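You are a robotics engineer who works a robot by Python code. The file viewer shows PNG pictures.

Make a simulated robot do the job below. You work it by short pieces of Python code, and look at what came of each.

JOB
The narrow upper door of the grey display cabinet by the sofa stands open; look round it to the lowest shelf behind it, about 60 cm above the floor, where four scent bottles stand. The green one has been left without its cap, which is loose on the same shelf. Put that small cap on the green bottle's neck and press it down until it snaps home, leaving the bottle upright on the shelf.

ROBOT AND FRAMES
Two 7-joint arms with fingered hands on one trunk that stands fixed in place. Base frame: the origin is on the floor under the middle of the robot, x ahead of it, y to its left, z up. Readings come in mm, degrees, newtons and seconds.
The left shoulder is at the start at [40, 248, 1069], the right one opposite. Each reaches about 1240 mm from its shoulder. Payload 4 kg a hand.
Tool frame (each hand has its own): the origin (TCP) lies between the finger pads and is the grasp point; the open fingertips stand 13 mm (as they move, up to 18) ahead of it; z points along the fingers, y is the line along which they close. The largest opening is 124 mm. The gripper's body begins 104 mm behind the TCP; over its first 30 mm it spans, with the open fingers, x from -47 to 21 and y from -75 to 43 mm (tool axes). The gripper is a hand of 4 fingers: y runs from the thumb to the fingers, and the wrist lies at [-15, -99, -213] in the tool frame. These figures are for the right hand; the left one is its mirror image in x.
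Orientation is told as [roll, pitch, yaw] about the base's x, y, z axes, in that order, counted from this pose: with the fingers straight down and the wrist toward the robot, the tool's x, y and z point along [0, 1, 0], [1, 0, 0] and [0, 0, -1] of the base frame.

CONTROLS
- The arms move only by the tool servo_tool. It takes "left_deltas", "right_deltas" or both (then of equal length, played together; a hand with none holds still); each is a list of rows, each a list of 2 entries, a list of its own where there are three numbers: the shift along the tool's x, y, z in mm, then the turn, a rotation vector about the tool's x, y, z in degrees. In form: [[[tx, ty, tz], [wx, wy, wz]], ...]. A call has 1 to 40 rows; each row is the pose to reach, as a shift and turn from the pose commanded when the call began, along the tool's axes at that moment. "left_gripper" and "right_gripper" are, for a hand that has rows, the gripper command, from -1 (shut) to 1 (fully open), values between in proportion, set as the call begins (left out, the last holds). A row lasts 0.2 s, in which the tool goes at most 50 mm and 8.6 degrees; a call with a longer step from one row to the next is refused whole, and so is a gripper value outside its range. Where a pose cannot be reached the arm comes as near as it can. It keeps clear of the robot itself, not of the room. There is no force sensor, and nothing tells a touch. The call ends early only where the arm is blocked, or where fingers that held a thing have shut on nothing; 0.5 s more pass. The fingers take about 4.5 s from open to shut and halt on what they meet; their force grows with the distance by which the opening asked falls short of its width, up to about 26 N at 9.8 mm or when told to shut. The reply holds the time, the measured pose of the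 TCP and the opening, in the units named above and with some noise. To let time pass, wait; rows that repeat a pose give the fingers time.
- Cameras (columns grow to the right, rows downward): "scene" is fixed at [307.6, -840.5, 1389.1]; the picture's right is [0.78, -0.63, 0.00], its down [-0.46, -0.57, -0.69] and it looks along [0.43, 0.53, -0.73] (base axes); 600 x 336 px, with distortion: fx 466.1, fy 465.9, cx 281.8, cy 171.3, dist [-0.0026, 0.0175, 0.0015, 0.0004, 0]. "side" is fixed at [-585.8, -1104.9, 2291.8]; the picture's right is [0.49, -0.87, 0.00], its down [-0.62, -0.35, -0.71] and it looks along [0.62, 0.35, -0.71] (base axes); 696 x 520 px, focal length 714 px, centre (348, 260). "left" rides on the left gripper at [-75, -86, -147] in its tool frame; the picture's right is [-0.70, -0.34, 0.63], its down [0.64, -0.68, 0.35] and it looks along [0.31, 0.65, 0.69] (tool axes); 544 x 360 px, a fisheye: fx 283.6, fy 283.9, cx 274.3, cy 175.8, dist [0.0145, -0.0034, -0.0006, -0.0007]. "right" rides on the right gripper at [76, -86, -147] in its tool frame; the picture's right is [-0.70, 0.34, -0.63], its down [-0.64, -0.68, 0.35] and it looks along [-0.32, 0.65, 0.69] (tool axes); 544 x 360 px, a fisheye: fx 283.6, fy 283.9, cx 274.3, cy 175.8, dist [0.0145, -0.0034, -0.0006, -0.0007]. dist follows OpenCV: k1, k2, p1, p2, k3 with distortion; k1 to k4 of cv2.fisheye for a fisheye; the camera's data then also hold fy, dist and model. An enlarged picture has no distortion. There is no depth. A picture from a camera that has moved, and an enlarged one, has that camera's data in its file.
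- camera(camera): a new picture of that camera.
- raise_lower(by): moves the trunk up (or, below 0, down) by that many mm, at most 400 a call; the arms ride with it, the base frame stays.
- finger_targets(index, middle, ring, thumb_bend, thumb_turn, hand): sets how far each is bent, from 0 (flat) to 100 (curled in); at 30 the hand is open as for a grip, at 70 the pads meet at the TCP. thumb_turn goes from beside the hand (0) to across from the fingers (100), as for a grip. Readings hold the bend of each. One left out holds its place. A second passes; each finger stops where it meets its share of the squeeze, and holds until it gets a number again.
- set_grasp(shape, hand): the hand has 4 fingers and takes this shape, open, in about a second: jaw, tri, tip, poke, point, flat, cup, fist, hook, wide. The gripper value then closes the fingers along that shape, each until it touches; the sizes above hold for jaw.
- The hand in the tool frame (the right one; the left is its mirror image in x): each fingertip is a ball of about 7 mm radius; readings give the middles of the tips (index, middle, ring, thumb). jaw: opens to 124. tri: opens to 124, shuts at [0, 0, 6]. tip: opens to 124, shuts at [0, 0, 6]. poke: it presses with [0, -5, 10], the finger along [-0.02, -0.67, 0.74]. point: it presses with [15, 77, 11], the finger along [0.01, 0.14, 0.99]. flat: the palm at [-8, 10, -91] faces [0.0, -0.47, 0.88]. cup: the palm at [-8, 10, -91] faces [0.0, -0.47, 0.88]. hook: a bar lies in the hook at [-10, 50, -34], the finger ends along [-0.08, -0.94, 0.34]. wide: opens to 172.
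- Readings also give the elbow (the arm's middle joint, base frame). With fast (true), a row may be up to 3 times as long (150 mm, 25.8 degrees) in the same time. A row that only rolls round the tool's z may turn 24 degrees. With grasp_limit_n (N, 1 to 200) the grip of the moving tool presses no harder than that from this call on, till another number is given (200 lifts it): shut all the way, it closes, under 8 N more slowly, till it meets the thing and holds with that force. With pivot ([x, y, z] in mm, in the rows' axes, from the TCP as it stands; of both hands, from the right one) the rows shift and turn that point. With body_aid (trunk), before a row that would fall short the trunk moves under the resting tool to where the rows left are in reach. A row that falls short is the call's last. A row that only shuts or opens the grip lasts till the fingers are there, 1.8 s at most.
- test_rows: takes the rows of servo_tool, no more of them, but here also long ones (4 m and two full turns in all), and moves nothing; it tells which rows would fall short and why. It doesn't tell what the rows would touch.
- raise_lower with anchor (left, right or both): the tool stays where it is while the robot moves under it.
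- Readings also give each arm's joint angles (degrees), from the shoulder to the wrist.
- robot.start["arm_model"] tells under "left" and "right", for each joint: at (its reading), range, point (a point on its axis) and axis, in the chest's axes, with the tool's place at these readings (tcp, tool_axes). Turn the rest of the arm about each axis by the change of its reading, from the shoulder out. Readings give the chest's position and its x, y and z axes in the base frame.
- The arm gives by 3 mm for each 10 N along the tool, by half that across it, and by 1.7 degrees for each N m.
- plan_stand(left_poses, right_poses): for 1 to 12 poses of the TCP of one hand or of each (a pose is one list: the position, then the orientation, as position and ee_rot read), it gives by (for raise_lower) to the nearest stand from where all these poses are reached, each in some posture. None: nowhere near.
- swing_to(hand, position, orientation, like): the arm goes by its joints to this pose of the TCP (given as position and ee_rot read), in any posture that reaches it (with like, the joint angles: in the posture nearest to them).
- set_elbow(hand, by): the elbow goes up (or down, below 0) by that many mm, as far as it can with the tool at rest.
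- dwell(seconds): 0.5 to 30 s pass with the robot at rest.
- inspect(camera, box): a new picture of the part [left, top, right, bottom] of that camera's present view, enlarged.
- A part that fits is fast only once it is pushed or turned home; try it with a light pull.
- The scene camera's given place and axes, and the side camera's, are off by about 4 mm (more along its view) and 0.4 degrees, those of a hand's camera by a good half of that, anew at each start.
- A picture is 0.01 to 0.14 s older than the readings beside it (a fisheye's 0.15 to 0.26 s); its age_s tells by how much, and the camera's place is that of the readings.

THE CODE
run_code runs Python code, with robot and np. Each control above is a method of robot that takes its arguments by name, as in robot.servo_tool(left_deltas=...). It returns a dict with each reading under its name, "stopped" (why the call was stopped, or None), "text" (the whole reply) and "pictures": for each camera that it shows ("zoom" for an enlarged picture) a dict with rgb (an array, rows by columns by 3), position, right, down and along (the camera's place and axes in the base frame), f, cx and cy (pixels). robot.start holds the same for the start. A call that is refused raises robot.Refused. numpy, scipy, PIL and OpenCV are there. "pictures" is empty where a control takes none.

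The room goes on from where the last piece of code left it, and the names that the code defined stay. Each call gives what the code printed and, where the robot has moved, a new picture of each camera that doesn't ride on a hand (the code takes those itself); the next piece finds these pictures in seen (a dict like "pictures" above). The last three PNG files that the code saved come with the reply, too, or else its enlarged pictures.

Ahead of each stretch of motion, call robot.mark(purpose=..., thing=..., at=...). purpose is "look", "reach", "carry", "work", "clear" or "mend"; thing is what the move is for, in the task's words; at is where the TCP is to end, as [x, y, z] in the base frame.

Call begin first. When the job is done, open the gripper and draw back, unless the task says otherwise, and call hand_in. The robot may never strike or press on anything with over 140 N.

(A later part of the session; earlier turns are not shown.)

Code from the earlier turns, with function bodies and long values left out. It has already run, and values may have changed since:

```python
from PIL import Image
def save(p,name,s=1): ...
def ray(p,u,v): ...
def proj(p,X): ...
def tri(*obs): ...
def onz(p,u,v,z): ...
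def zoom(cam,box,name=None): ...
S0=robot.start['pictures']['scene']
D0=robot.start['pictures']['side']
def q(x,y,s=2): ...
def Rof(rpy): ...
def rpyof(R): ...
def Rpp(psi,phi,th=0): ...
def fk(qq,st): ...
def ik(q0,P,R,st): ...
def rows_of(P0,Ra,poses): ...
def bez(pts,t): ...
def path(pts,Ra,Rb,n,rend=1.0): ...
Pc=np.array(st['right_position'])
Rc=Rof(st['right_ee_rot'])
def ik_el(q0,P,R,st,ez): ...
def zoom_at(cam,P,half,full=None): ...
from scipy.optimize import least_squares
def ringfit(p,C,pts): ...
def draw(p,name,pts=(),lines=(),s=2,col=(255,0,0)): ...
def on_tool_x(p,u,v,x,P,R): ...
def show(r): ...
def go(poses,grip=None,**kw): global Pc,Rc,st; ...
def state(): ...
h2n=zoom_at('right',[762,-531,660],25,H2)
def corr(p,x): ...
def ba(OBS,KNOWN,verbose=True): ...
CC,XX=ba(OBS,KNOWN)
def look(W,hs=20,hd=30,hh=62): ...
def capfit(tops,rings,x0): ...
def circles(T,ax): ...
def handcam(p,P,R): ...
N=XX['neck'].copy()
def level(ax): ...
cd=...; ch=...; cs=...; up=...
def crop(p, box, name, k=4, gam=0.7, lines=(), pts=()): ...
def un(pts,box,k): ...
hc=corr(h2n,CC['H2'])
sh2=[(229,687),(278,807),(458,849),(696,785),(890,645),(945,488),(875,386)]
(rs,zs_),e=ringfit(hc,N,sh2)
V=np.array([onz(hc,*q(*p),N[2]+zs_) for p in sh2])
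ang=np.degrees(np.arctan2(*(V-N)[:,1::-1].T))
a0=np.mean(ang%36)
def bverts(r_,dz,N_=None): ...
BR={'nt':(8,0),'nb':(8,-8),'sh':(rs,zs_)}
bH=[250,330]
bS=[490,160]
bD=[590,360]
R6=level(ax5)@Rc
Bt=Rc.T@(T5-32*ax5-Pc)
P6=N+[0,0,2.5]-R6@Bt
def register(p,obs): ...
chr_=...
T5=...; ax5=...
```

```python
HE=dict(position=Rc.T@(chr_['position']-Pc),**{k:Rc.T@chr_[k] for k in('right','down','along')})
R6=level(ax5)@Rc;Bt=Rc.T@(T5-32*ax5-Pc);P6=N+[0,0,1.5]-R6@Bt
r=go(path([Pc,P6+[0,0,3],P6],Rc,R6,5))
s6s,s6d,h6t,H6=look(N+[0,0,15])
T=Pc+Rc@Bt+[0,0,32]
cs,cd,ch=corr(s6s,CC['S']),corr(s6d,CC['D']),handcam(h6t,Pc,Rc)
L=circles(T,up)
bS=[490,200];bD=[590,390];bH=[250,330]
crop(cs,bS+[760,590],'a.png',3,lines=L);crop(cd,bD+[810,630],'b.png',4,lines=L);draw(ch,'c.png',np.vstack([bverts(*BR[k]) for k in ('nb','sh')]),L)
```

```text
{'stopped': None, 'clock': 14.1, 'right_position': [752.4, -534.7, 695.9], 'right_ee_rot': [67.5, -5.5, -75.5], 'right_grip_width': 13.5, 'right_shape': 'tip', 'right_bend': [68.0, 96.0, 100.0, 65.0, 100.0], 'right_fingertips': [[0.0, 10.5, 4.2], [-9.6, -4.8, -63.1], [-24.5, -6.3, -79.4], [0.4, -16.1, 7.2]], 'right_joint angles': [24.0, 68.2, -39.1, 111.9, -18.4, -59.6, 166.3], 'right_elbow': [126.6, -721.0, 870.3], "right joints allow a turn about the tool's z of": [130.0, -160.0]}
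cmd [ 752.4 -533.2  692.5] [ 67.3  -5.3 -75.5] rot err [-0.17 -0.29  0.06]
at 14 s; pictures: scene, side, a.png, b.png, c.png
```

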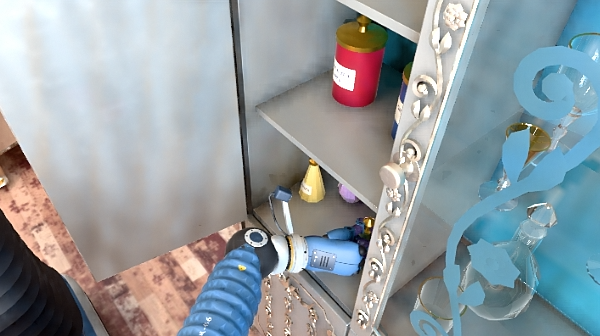

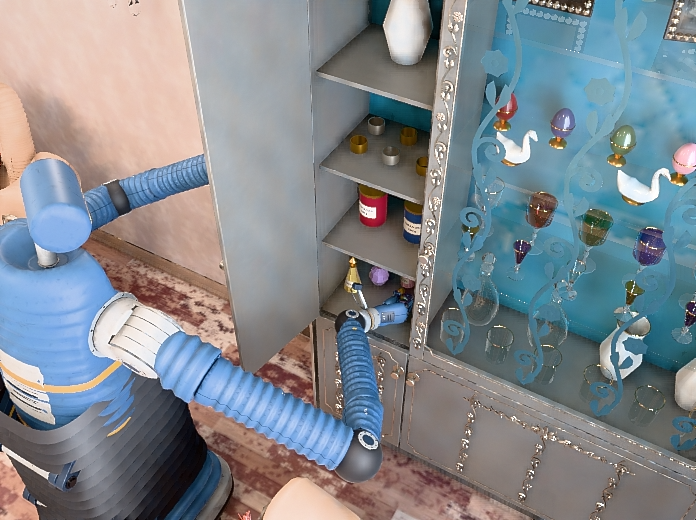

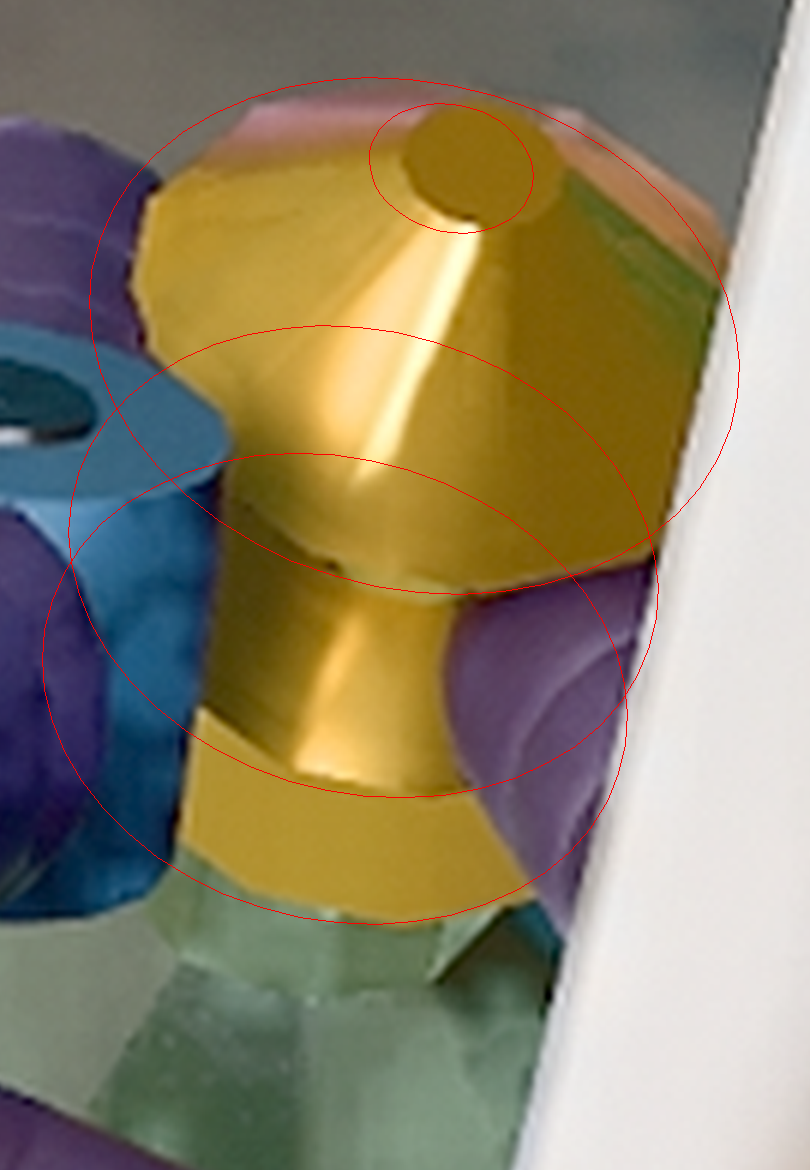

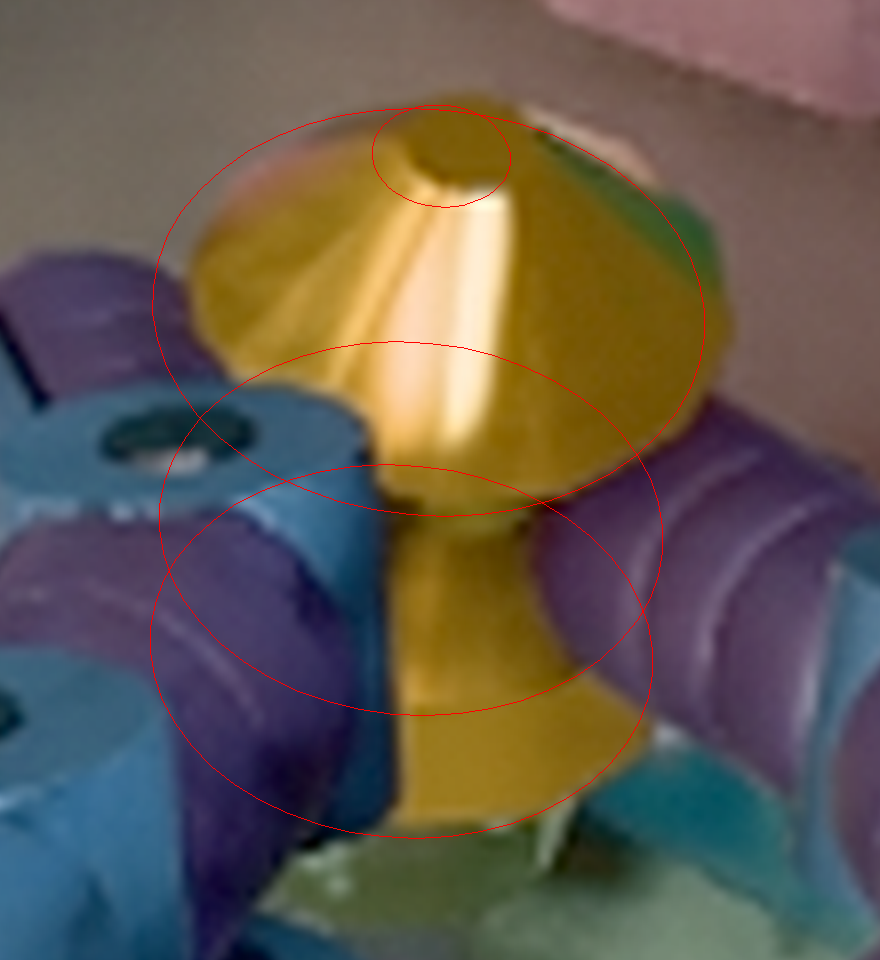

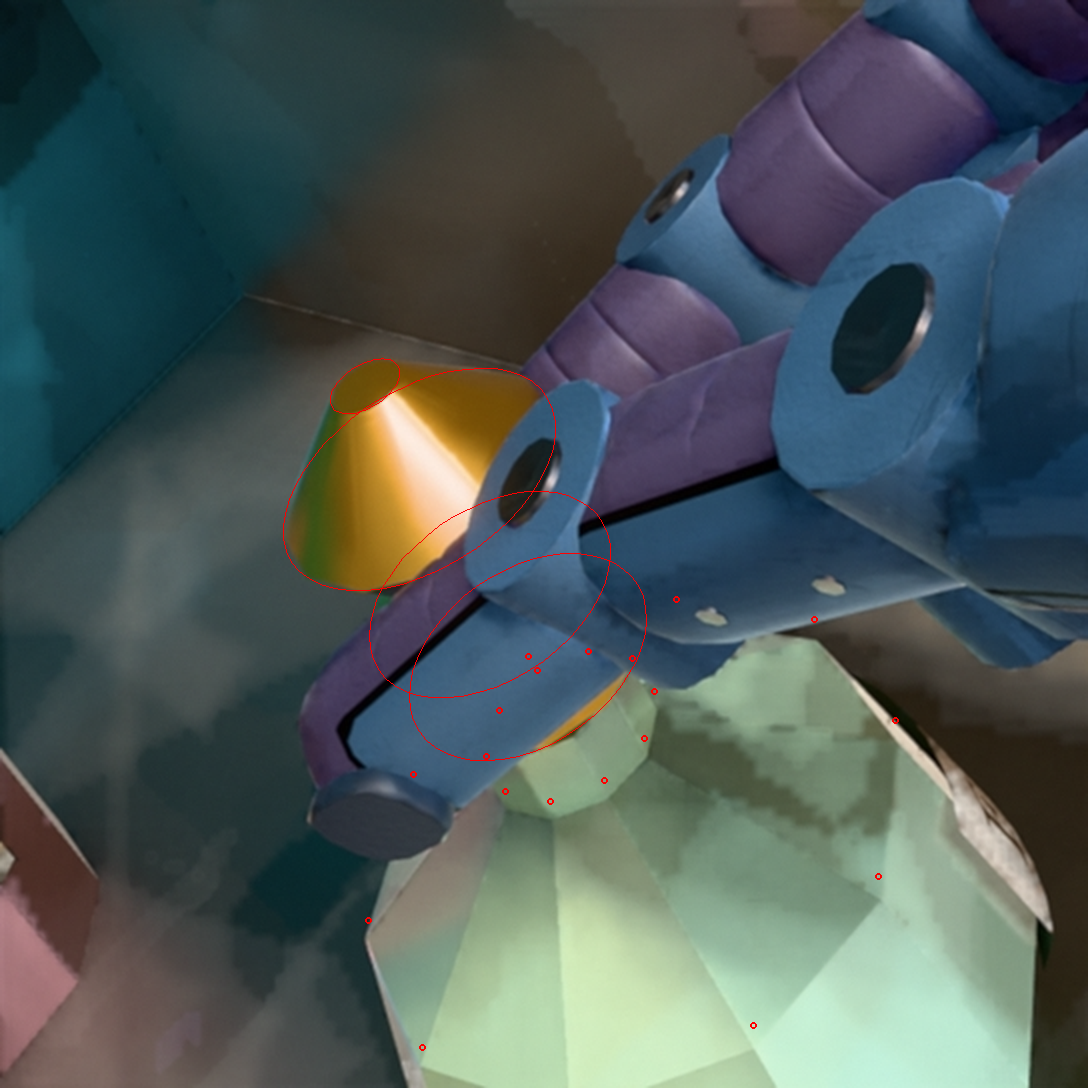

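```python
chr_=register(corr(ch,[0,-1,1,0,0,0]),{'nb':[(506,808),(553,819),(606,799),(646,758),(657,710)],'sh':[(365,939),(422,1071),(756,1048),(881,899),(814,637)]})
T6,ax6=capfit([(cs,*un([(483,164)],bS,3)[0],.15),(cd,*un([(468,142)],bD,4)[0],.3),(chr_,*un([(231,112)],bH,2)[0],.15)],
 [(cs,'dia',un([(254,104),(149,196),(130,285),(330,560),(475,597),(640,562),(712,205),(578,110)],bS,3),.3),
  (cs,'st',un([(292,770),(425,797)],bS,3),.3),(cs,'sb',un([(240,888),(375,924)],bS,3),.2),
  (cd,'dia',un([(188,270),(735,325),(700,410),(570,492)],bD,4),.4),(cd,'sb',un([(540,820),(645,760)],bD,4),.4),
  (chr_,'dia',un([(66,408),(108,492),(226,524),(551,92)],bH,2),.15),(chr_,'sb',un([(712,752),(590,838)],bH,2),.2)],N+[0,0,34])
e6=T6-32*ax6-N;print('bottom - neck',e6)
```

```text
corr [ 1.46  0.34 -0.58 -0.22  0.13 -0.06] res px [-0.   1.2 -0.6  0.9 -0.   0.6 -0.  -0.4 -0.5 -0.1  0.8  0.1 -0.2 -1.6
 -0.3  0.   0.3 -0.9  1.1 -0.2]
top [ 760.69 -531.45  710.91] tilt xy deg [0.1 0.5] sd [0.14 0.08 0.11] [0.4 0.4] bottom [ 760.65 -531.73  678.91] maxres 1.0
bottom - neck [ 0.59206148 -1.2678741   2.18662967]
at 14 s; pictures: none, as the robot has not moved
```

```python
HE=dict(position=Rc.T@(chr_['position']-Pc),**{k:Rc.T@chr_[k] for k in('right','down','along')})
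Pseat=Pc-e6
robot.mark(purpose='work',thing="the small cap, pressed home on the green bottle's neck",at=Pseat.round().tolist())
r=go([(Pseat+[0,0,dz],Rc) for dz in (1.4,0.4,-1,-2.5,-4)])
def check(tag=None):
    global cs,cd,ch,H
    a,b,c,H=look(N+[0,0,15])
    cs,cd,ch=corr(a,CC['S']),corr(b,CC['D']),handcam(c,Pc,Rc)
    L=circles(N+[0,0,32],up);Vb=np.vstack([bverts(*BR[k]) for k in ('nb','sh')])
    crop(cs,bS+[760,590],'a.png',3,lines=L,pts=Vb);crop(cd,bD+[810,630],'b.png',4,lines=L,pts=Vb);draw(ch,'c.png',Vb,L)
    return cs,cd,ch
k7=check()
```

```text
{'stopped': None, 'clock': 15.7, 'right_position': [752.8, -533.3, 692.7], 'right_ee_rot': [67.6, -5.6, -75.7], 'right_grip_width': 13.2, 'right_shape': 'tip', 'right_bend': [68.0, 97.0, 100.0, 65.0, 100.0], 'right_fingertips': [[0.0, 10.5, 4.2], [-7.8, -4.7, -64.2], [-24.5, -6.3, -79.4], [0.4, -16.1, 7.2]], 'right_joint angles': [16.7, 63.3, -28.5, 111.6, -19.2, -57.7, 160.2], 'right_elbow': [110.4, -704.0, 824.8], "right joints allow a turn about the tool's z of": [130.0, -160.0]}
cmd [ 751.8 -531.9  686.3] [ 67.3  -5.3 -75.5] rot err [-0.24 -0.42 -0.13]
at 16 s; pictures: scene, side, a.png, b.png, c.png
```

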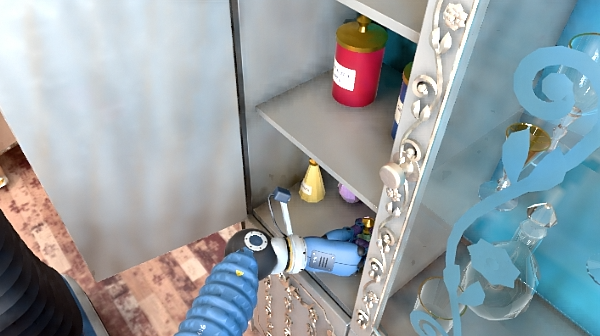

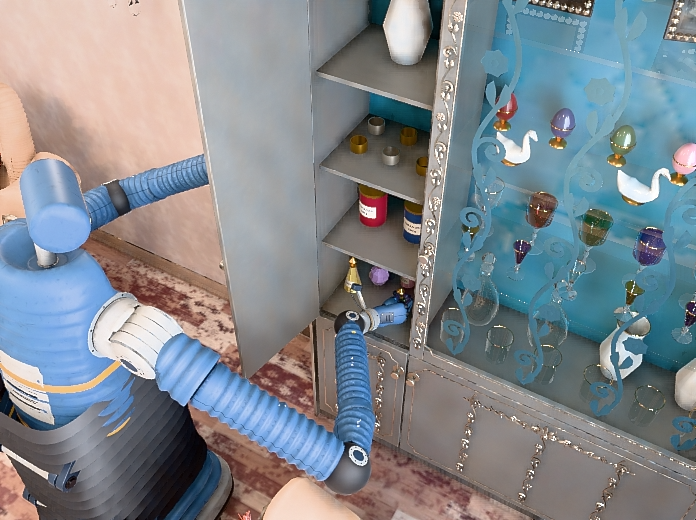

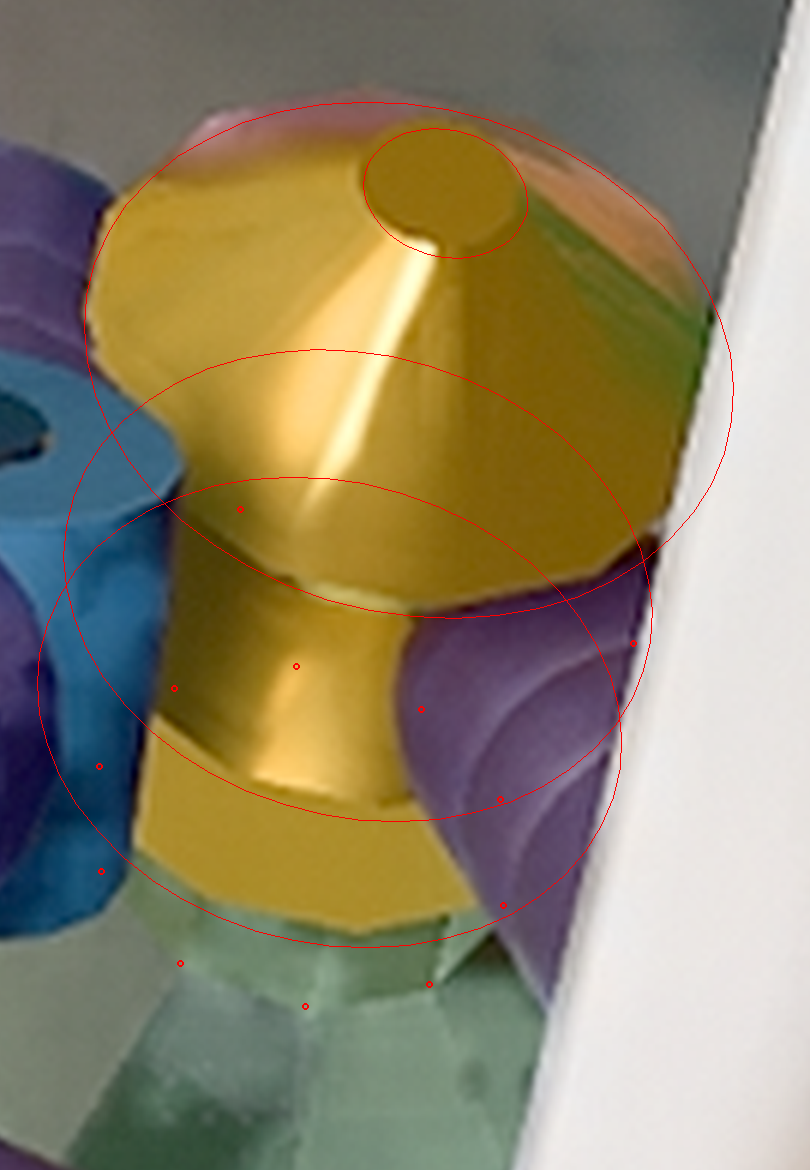

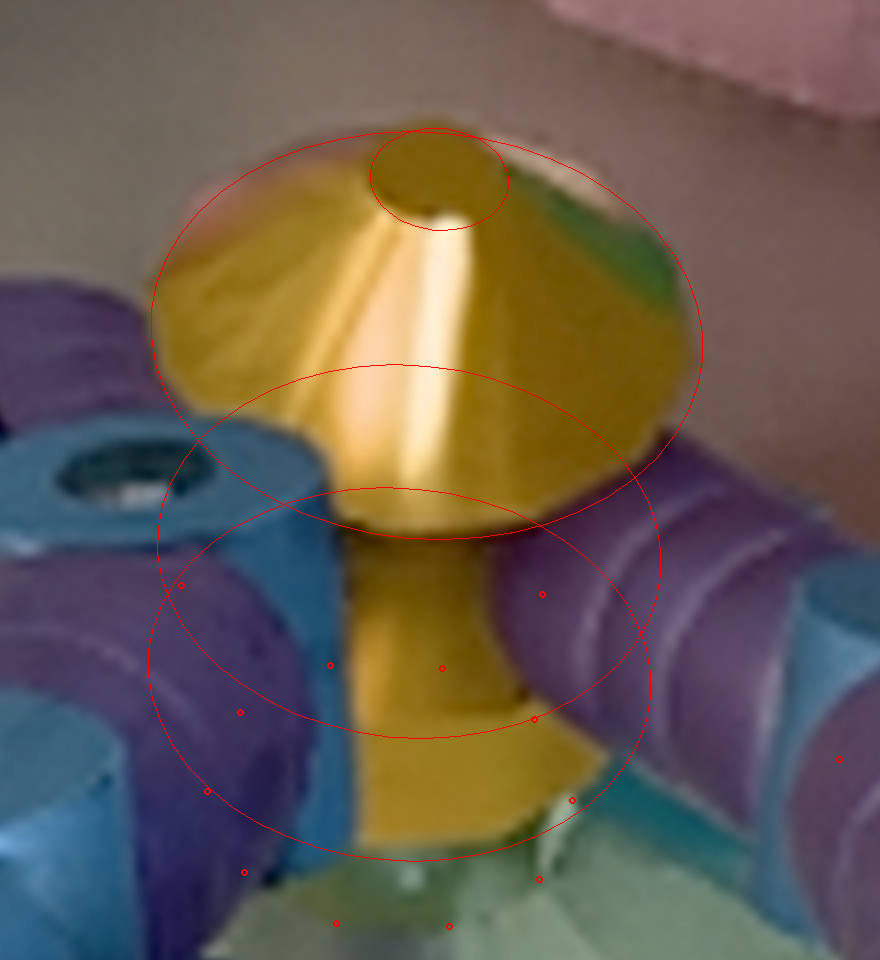

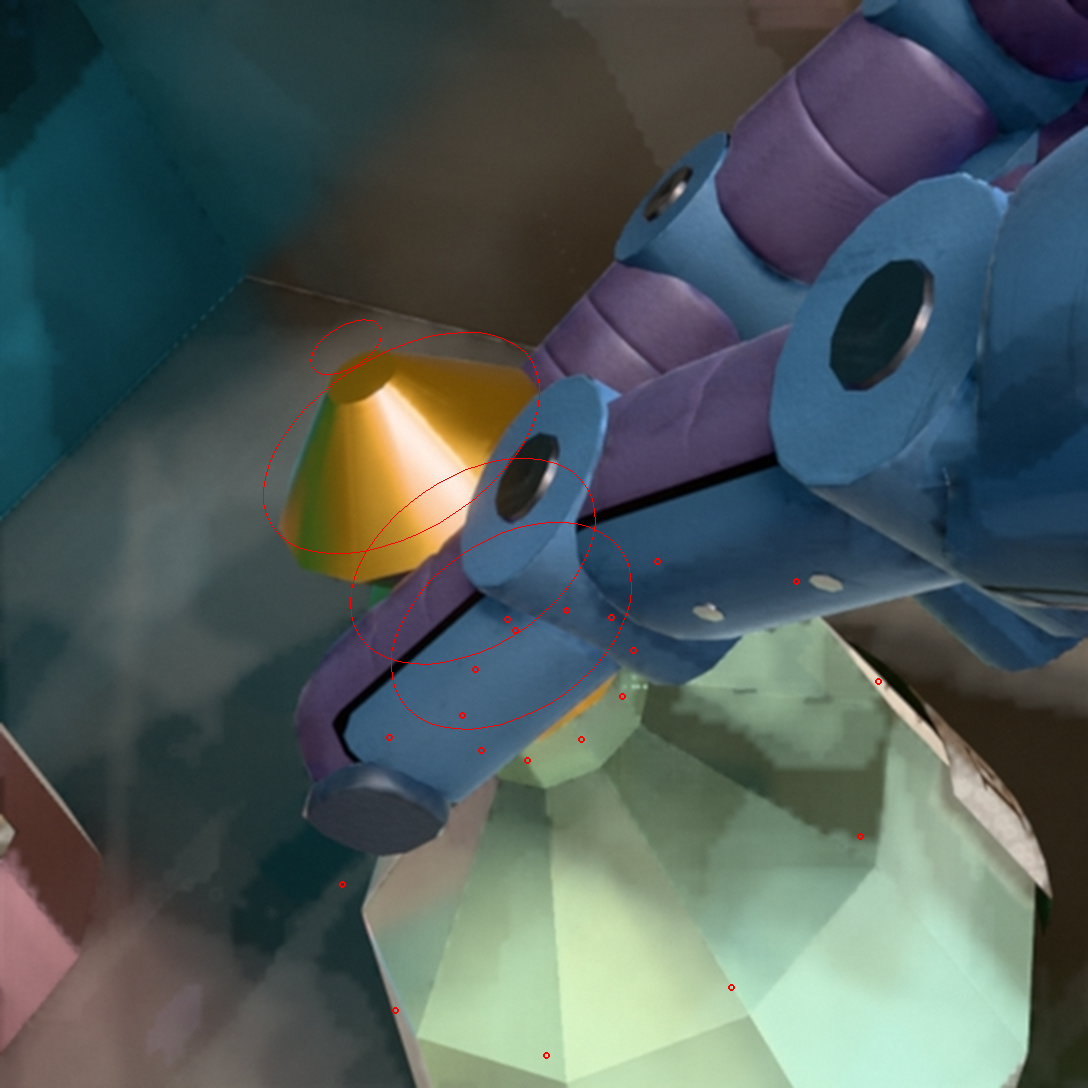

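```python
chr_=register(corr(ch,[0,0,3.3,0,0,0]),{'nb':[(500,779),(547,789),(601,768),(641,726)],'sh':[(361,909),(416,1038),(567,1082),(750,1015),(877,868),(815,612)]})
T7,ax7=capfit([(cs,*un([(440,183)],bS,3)[0],.15),(cd,*un([(430,168)],bD,4)[0],.3),(chr_,361,376.5,.15)],
 [(cs,'dia',un([(208,116),(104,208),(84,300),(285,577),(430,613),(595,579),(668,222)],bS,3),.3),
  (cs,'st',un([(250,778),(385,805)],bS,3),.3),(cs,'sb',un([(205,897),(352,933)],bS,3),.2),
  (cd,'dia',un([(148,290),(695,345),(660,432),(530,512)],bD,4),.4),(cd,'sb',un([(490,838),(600,775)],bD,4),.4),
  (chr_,'dia',[(279,526),(300,567),(359,582),(521,368)],.15)],N+[0,0,33])
print('bottom - neck',T7-32*ax7-N)
z=zoom('side',[250,420,410,520],'a.png')
```

```text
corr [ 0.01  0.27  0.11 -0.21 -0.04  0.13] res px [ 0.6  0.  -0.   0.   0.1  0.3  0.3  0.1  0.4  0.5 -0.1 -0.7 -0.6  0.5
 -0.1  0.5  0.1 -0.7 -1.  -1.1]
top [ 760.01 -530.2   709.4 ] tilt xy deg [-0.1 -0.3] sd [0.14 0.08 0.11] [0.5 0.4] bottom [ 760.05 -530.03  677.4 ] maxres 1.6
bottom - neck [-0.01407881  0.42597137  0.67438588]
at 16 s; pictures: a.png
```

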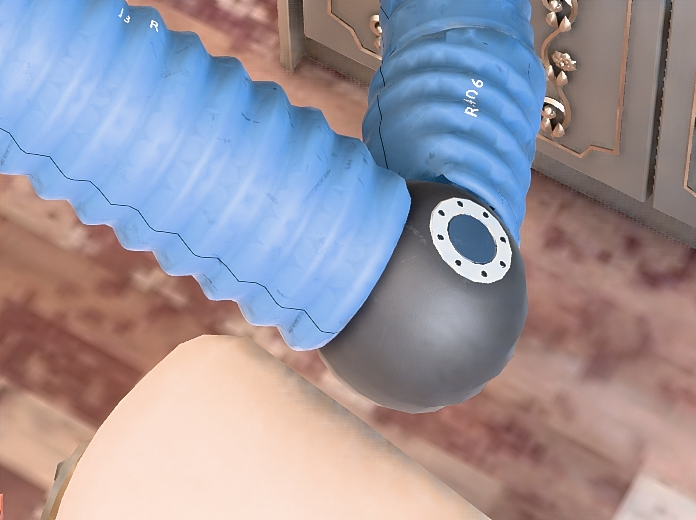

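```python
r=go([(Pseat+[0,-0.3,dz],Rc) for dz in (-5.5,-7,-8)])
k8=check()
```

```text
clock: 17.5
left_position: [737.4, -89.5, 894.1]
left_ee_rot: [0.1, 0.1, 0.0]
left_grip_width: 123.4
left_shape: jaw
left_bend: [30.0, 30.0, 30.0, 30.0, 98.0]
left_fingertips: [[-8.3, 69.2, 4.6], [8.9, 69.1, 5.0], [25.8, 70.4, 0.2], [0.2, -68.9, 1.1]]
left_joint angles: [75.0, 13.1, -57.3, 103.8, 33.1, -107.3, 63.1]
left_elbow: [520.2, 335.7, 882.6]
right_position: [753.3, -535.0, 692.6]
right_ee_rot: [67.5, -5.8, -75.5]
right_grip_width: 12.1
right_shape: tip
right_bend: [67.0, 97.0, 100.0, 65.0, 100.0]
right_fingertips: [[0.1, 12.3, 4.6], [-9.4, -4.6, -65.1], [-24.5, -6.3, -79.4], [0.7, -15.1, 7.0]]
right_joint angles: [17.1, 63.9, -29.0, 111.7, -19.1, -57.6, 160.6]
right_elbow: [109.1, -707.3, 830.7]
right joints allow a turn about the tool's z of: [130.0, -160.0]
trunk travel left (down, up): [-231.0, 246.0]
chest position: [5.4, -3.8, 1072.9]
chest axes: [[0.9886, 0.0001, -0.1505], [0.0004, 1.0, 0.0035], [0.1505, -0.0035, 0.9886]]
stopped in row 3 (right hand): the arm was blocked; the commanded pose is now the measured one
{'stopped': 'stopped in row 3 (right hand): the arm was blocked; the commanded pose is now the measured one', 'clock': 17.5, 'right_position': [753.3, -535.0, 692.6], 'right_ee_rot': [67.5, -5.8, -75.5], 'right_grip_width': 12.1, 'right_shape': 'tip', 'right_bend': [67.0, 97.0, 100.0, 65.0, 100.0], 'right_fingertips': [[0.1, 12.3, 4.6], [-9.4, -4.6, -65.1], [-24.5, -6.3, -79.4], [0.7, -15.1, 7.0]], 'right_joint angles': [17.1, 63.9, -29.0, 111.7, -19.1, -57.6, 160.6], 'right_elbow': [109.1, -707.3, 830.7], "right joints allow a turn about the tool's z of": [130.0, -160.0]}
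cmd [ 753.3 -535.   692.6] [ 67.5  -5.8 -75.5] rot err [0. 0. 0.]
at 18 s; pictures: scene, side, a.png, b.png, c.png
```

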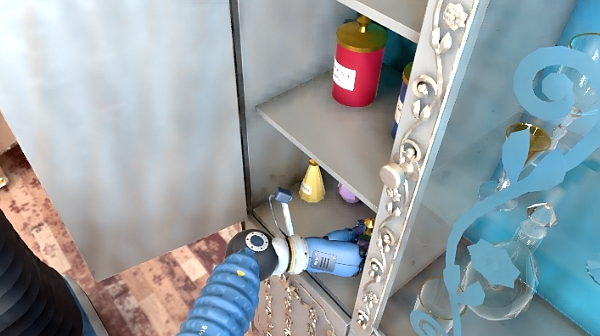

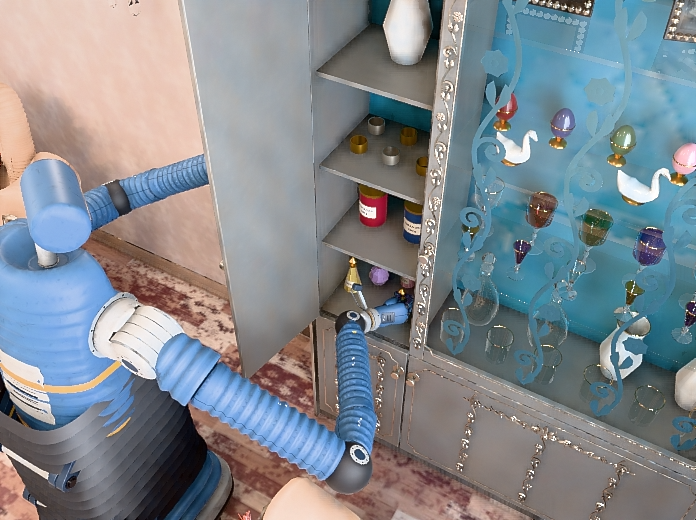

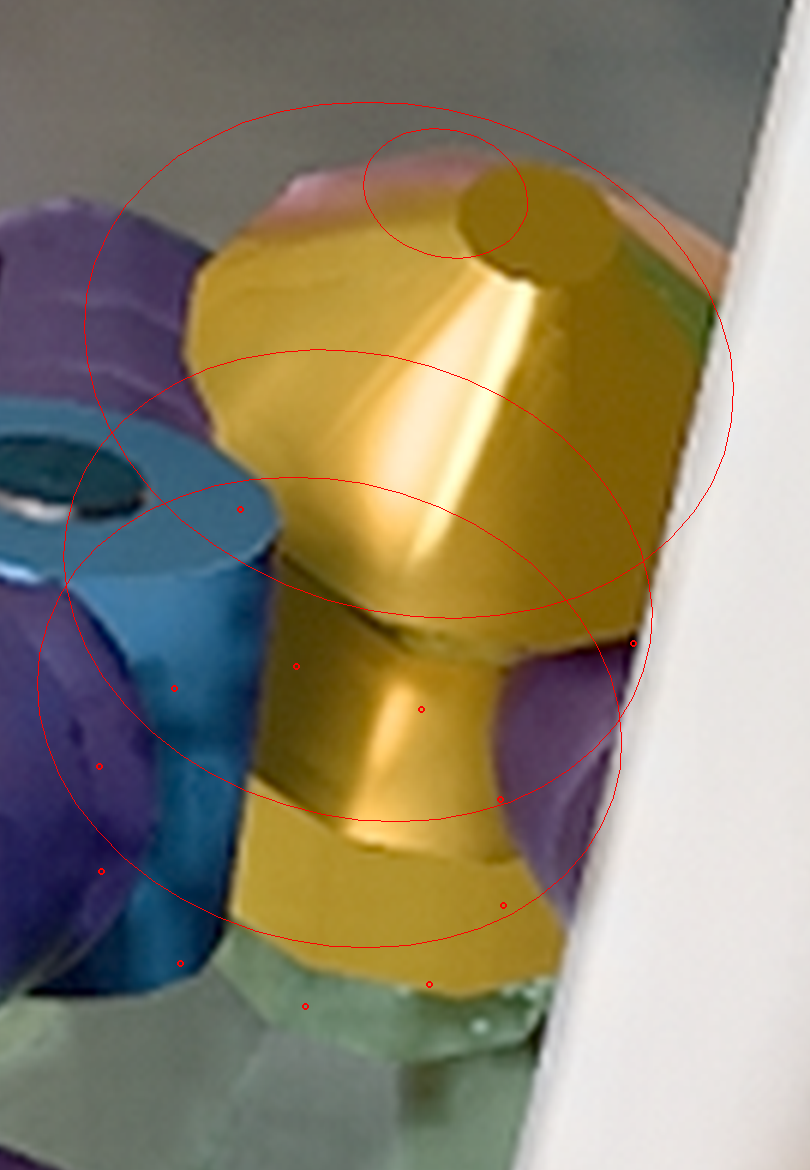

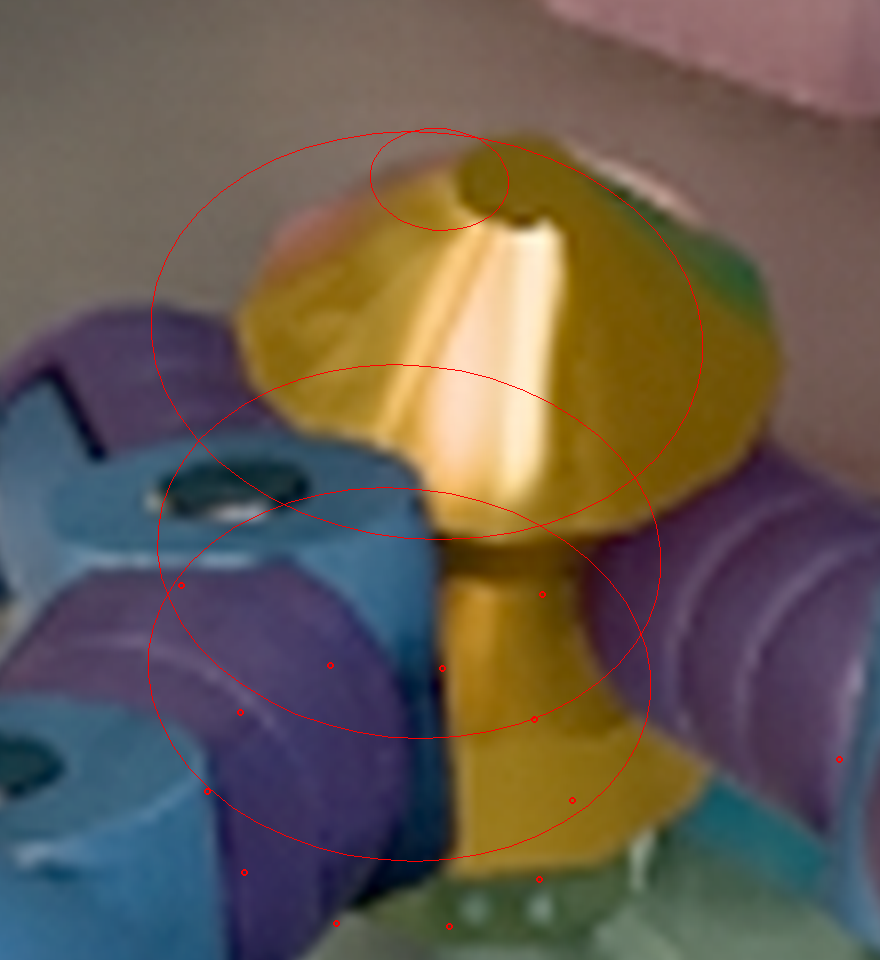

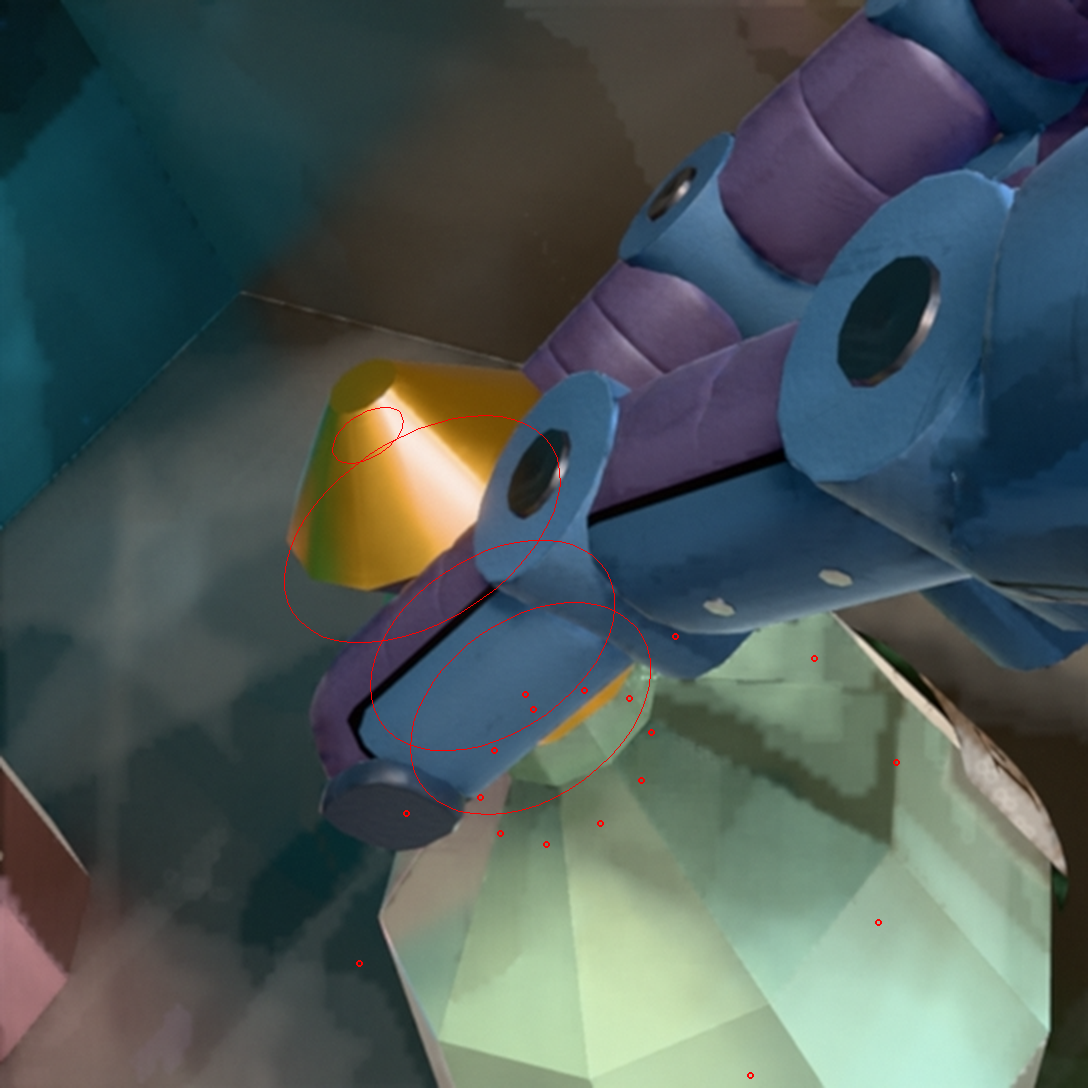

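```python
T8,ax8=capfit([(cs,*un([(538,226)],bS,3)[0],.15),(cd,*un([(525,180)],bD,4)[0],.3)],
 [(cs,'dia',un([(297,176),(198,270),(182,358),(395,627),(540,660)],bS,3),.3),
  (cs,'st',un([(350,836),(485,861)],bS,3),.3),(cs,'sb',un([(305,965),(452,994)],bS,3),.2),
  (cd,'dia',un([(236,315),(785,362),(750,450),(620,528)],bD,4),.4),(cd,'sb',un([(590,862),(700,795)],bD,4),.4)],N+[0,0,33])
print('bottom - old neck',T8-32*ax8-N)
hb=zoom_at('right',N+[0,-3,-25],70,H);hb=handcam(hb,Pc-[0,0,2.5],Rc)
BR['be']=(32,-47)
Vb=np.vstack([bverts(*BR[k]) for k in ('nb','sh','be')])
draw(hb,'c.png',Vb)
sb=corr(zoom_at('scene',N+[0,0,-20],28,S0),CC['S']);draw(sb,'a.png',Vb)
db=corr(zoom_at('side',N+[0,0,-20],28,D0),CC['D']);draw(db,'b.png',Vb)
```

```text
top [ 761.32 -533.93  709.21] tilt xy deg [1.3 0.6] sd [0.84 0.52 1.21] [0.7 0.6] bottom [ 760.57 -534.27  677.22] maxres 1.1
bottom - old neck [ 0.50479353 -3.81167752  0.49368879]
at 18 s; pictures: c.png, a.png, b.png
```

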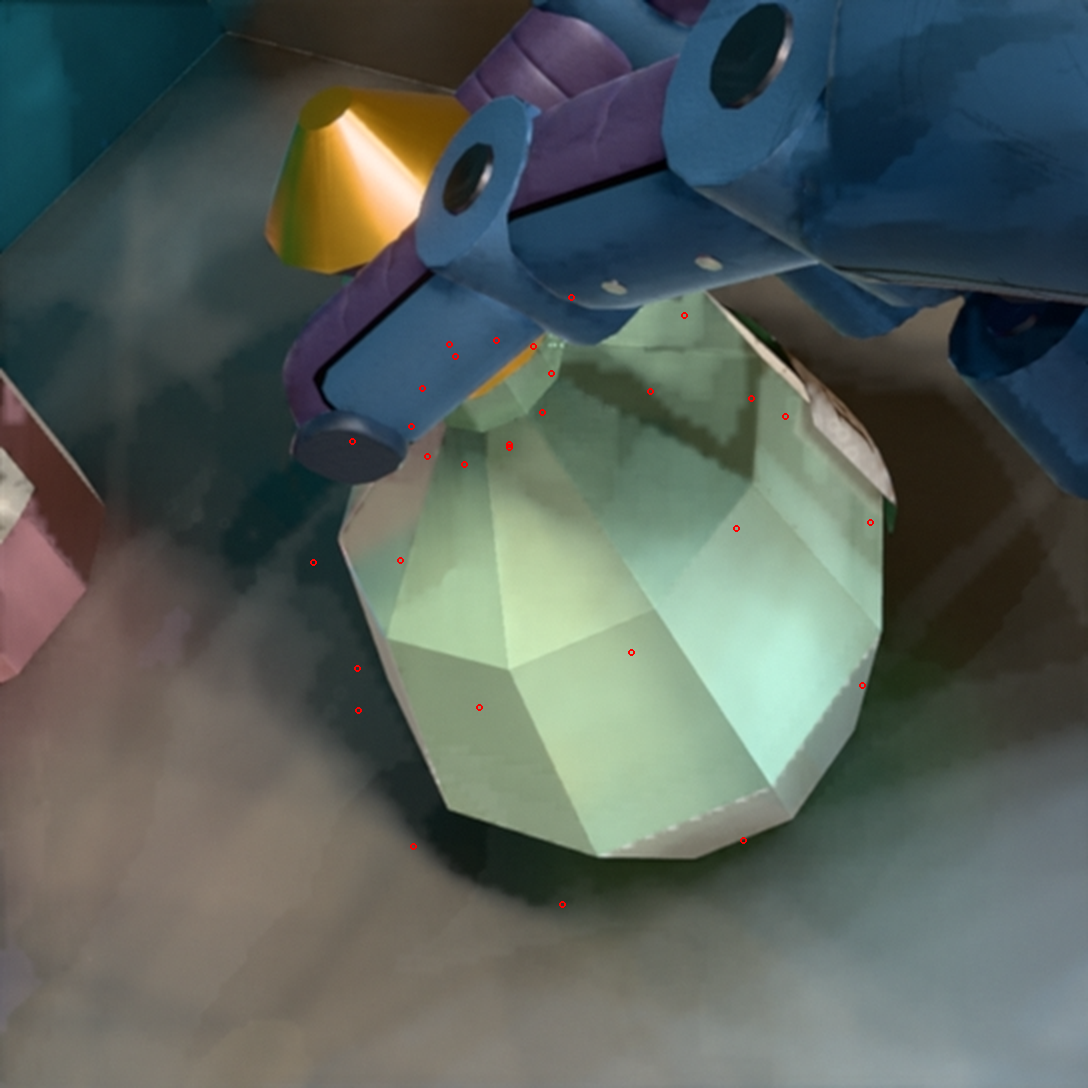

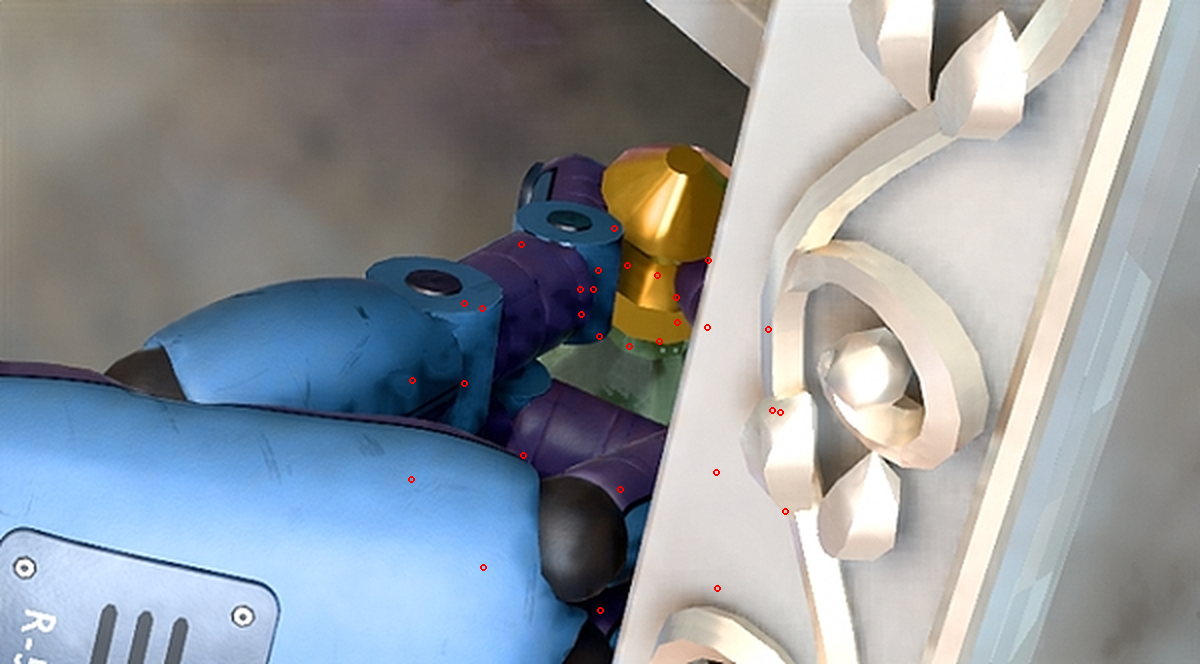

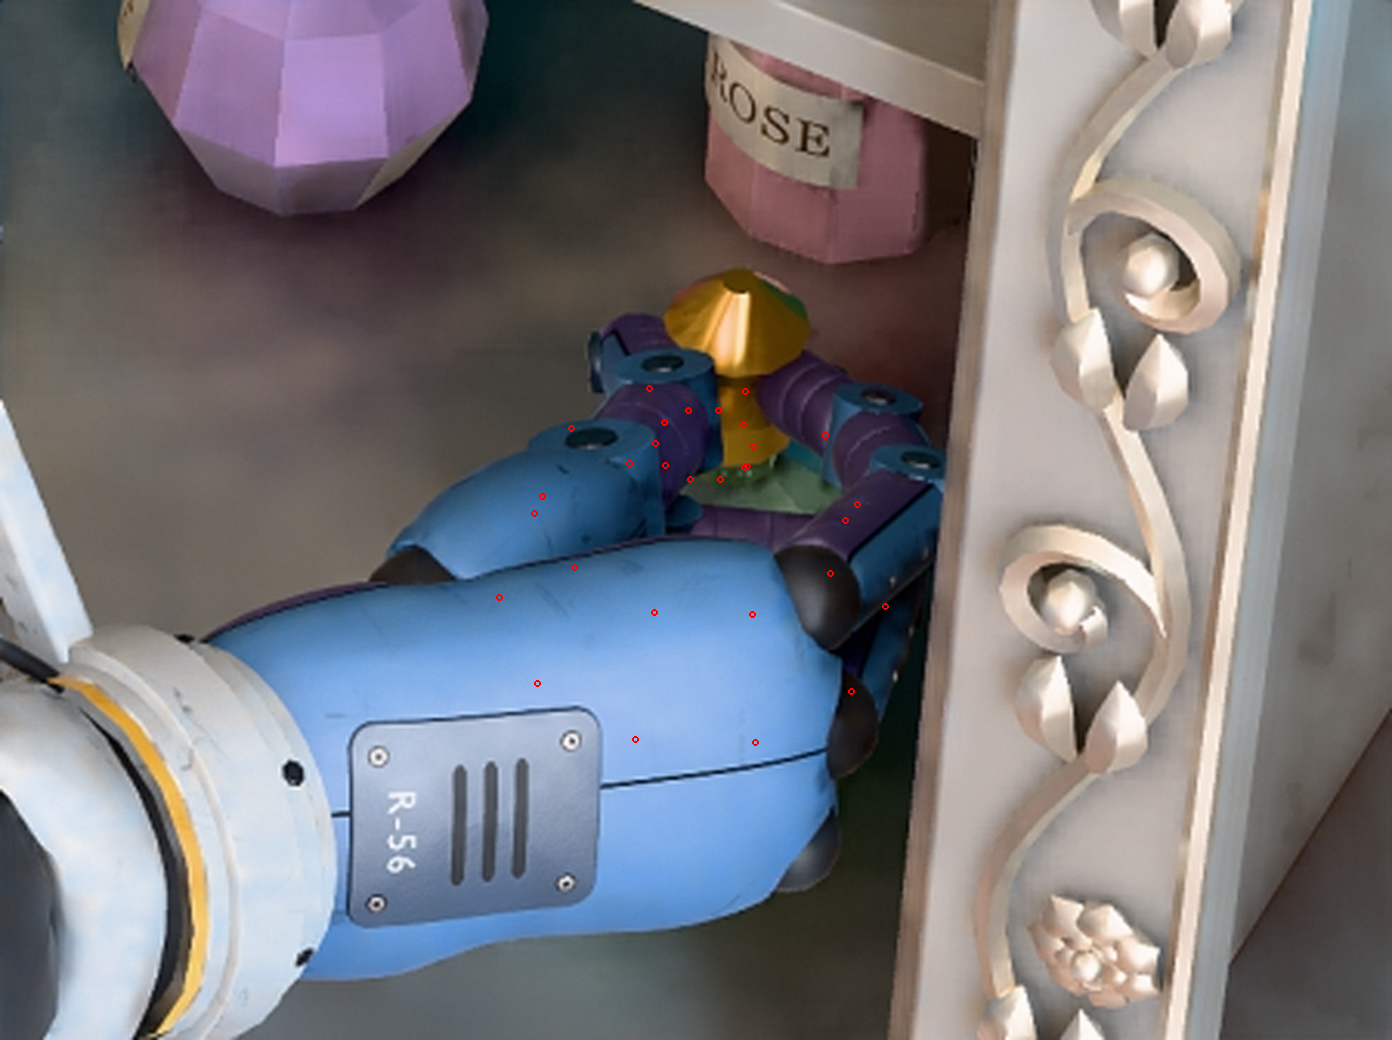

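```python
Pdown=Pc.copy()
robot.mark(purpose='work',thing='the small cap, a light pull to check that it holds',at=(Pc+[0,0,4]).round().tolist())
r=go([(Pdown+[0,0,dz],Rc) for dz in (1.5,3,4)])
k9=check()
def pair(a,b,box,name,k=2):
    ims=[]
    for p in (a,b):
        crop(p,box,'t.png',k);ims.append(Image.open('t.png').copy())
    im=Image.new('RGB',(ims[0].width*2,ims[0].height));im.paste(ims[0],(0,0));im.paste(ims[1],(ims[0].width,0));im.save(name)
pair(k8[0],k9[0],[490,180,760,620],'a.png');pair(k8[1],k9[1],[590,380,810,640],'b.png',3);pair(k8[2],k9[2],[260,330,1088,1088],'c.png',1)
import os;os.remove('t.png')
```

```text
clock: 19.7
left_position: [736.1, -89.8, 895.8]
left_ee_rot: [0.1, 0.1, 0.0]
left_grip_width: 123.4
left_shape: jaw
left_bend: [30.0, 30.0, 30.0, 30.0, 98.0]
left_fingertips: [[-8.3, 69.2, 4.6], [8.9, 69.1, 5.0], [25.8, 70.4, 0.2], [0.2, -68.9, 1.1]]
left_joint angles: [75.3, 13.1, -57.2, 103.9, 33.2, -107.6, 63.0]
left_elbow: [520.7, 336.6, 884.5]
right_position: [753.2, -536.7, 700.6]
right_ee_rot: [67.4, -6.2, -75.3]
right_grip_width: 13.5
right_shape: tip
right_bend: [67.0, 98.0, 100.0, 64.0, 100.0]
right_fingertips: [[1.2, 11.0, 5.4], [-9.2, -4.0, -67.4], [-24.5, -6.3, -79.4], [-1.4, -16.9, 6.6]]
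right_joint angles: [16.8, 64.2, -27.7, 112.3, -18.2, -57.7, 159.1]
right_elbow: [106.6, -707.0, 831.4]
right joints allow a turn about the tool's z of: [130.0, -160.0]
trunk travel left (down, up): [-230.0, 248.0]
chest position: [7.1, -4.0, 1070.9]
chest axes: [[0.9883, 0.0002, -0.1522], [0.0003, 1.0, 0.0037], [0.1522, -0.0037, 0.9883]]
stopped in row 3 (right hand): the arm was blocked; the commanded pose is now the measured one
{'stopped': 'stopped in row 3 (right hand): the arm was blocked; the commanded pose is now the measured one', 'clock': 19.7, 'right_position': [753.2, -536.7, 700.6], 'right_ee_rot': [67.4, -6.2, -75.3], 'right_grip_width': 13.5, 'right_shape': 'tip', 'right_bend': [67.0, 98.0, 100.0, 64.0, 100.0], 'right_fingertips': [[1.2, 11.0, 5.4], [-9.2, -4.0, -67.4], [-24.5, -6.3, -79.4], [-1.4, -16.9, 6.6]], 'right_joint angles': [16.8, 64.2, -27.7, 112.3, -18.2, -57.7, 159.1], 'right_elbow': [106.6, -707.0, 831.4], "right joints allow a turn about the tool's z of": [130.0, -160.0]}
cmd [ 753.2 -536.7  700.6] [ 67.4  -6.2 -75.3] rot err [0. 0. 0.]
at 20 s; pictures: scene, side, a.png, b.png, c.png
```

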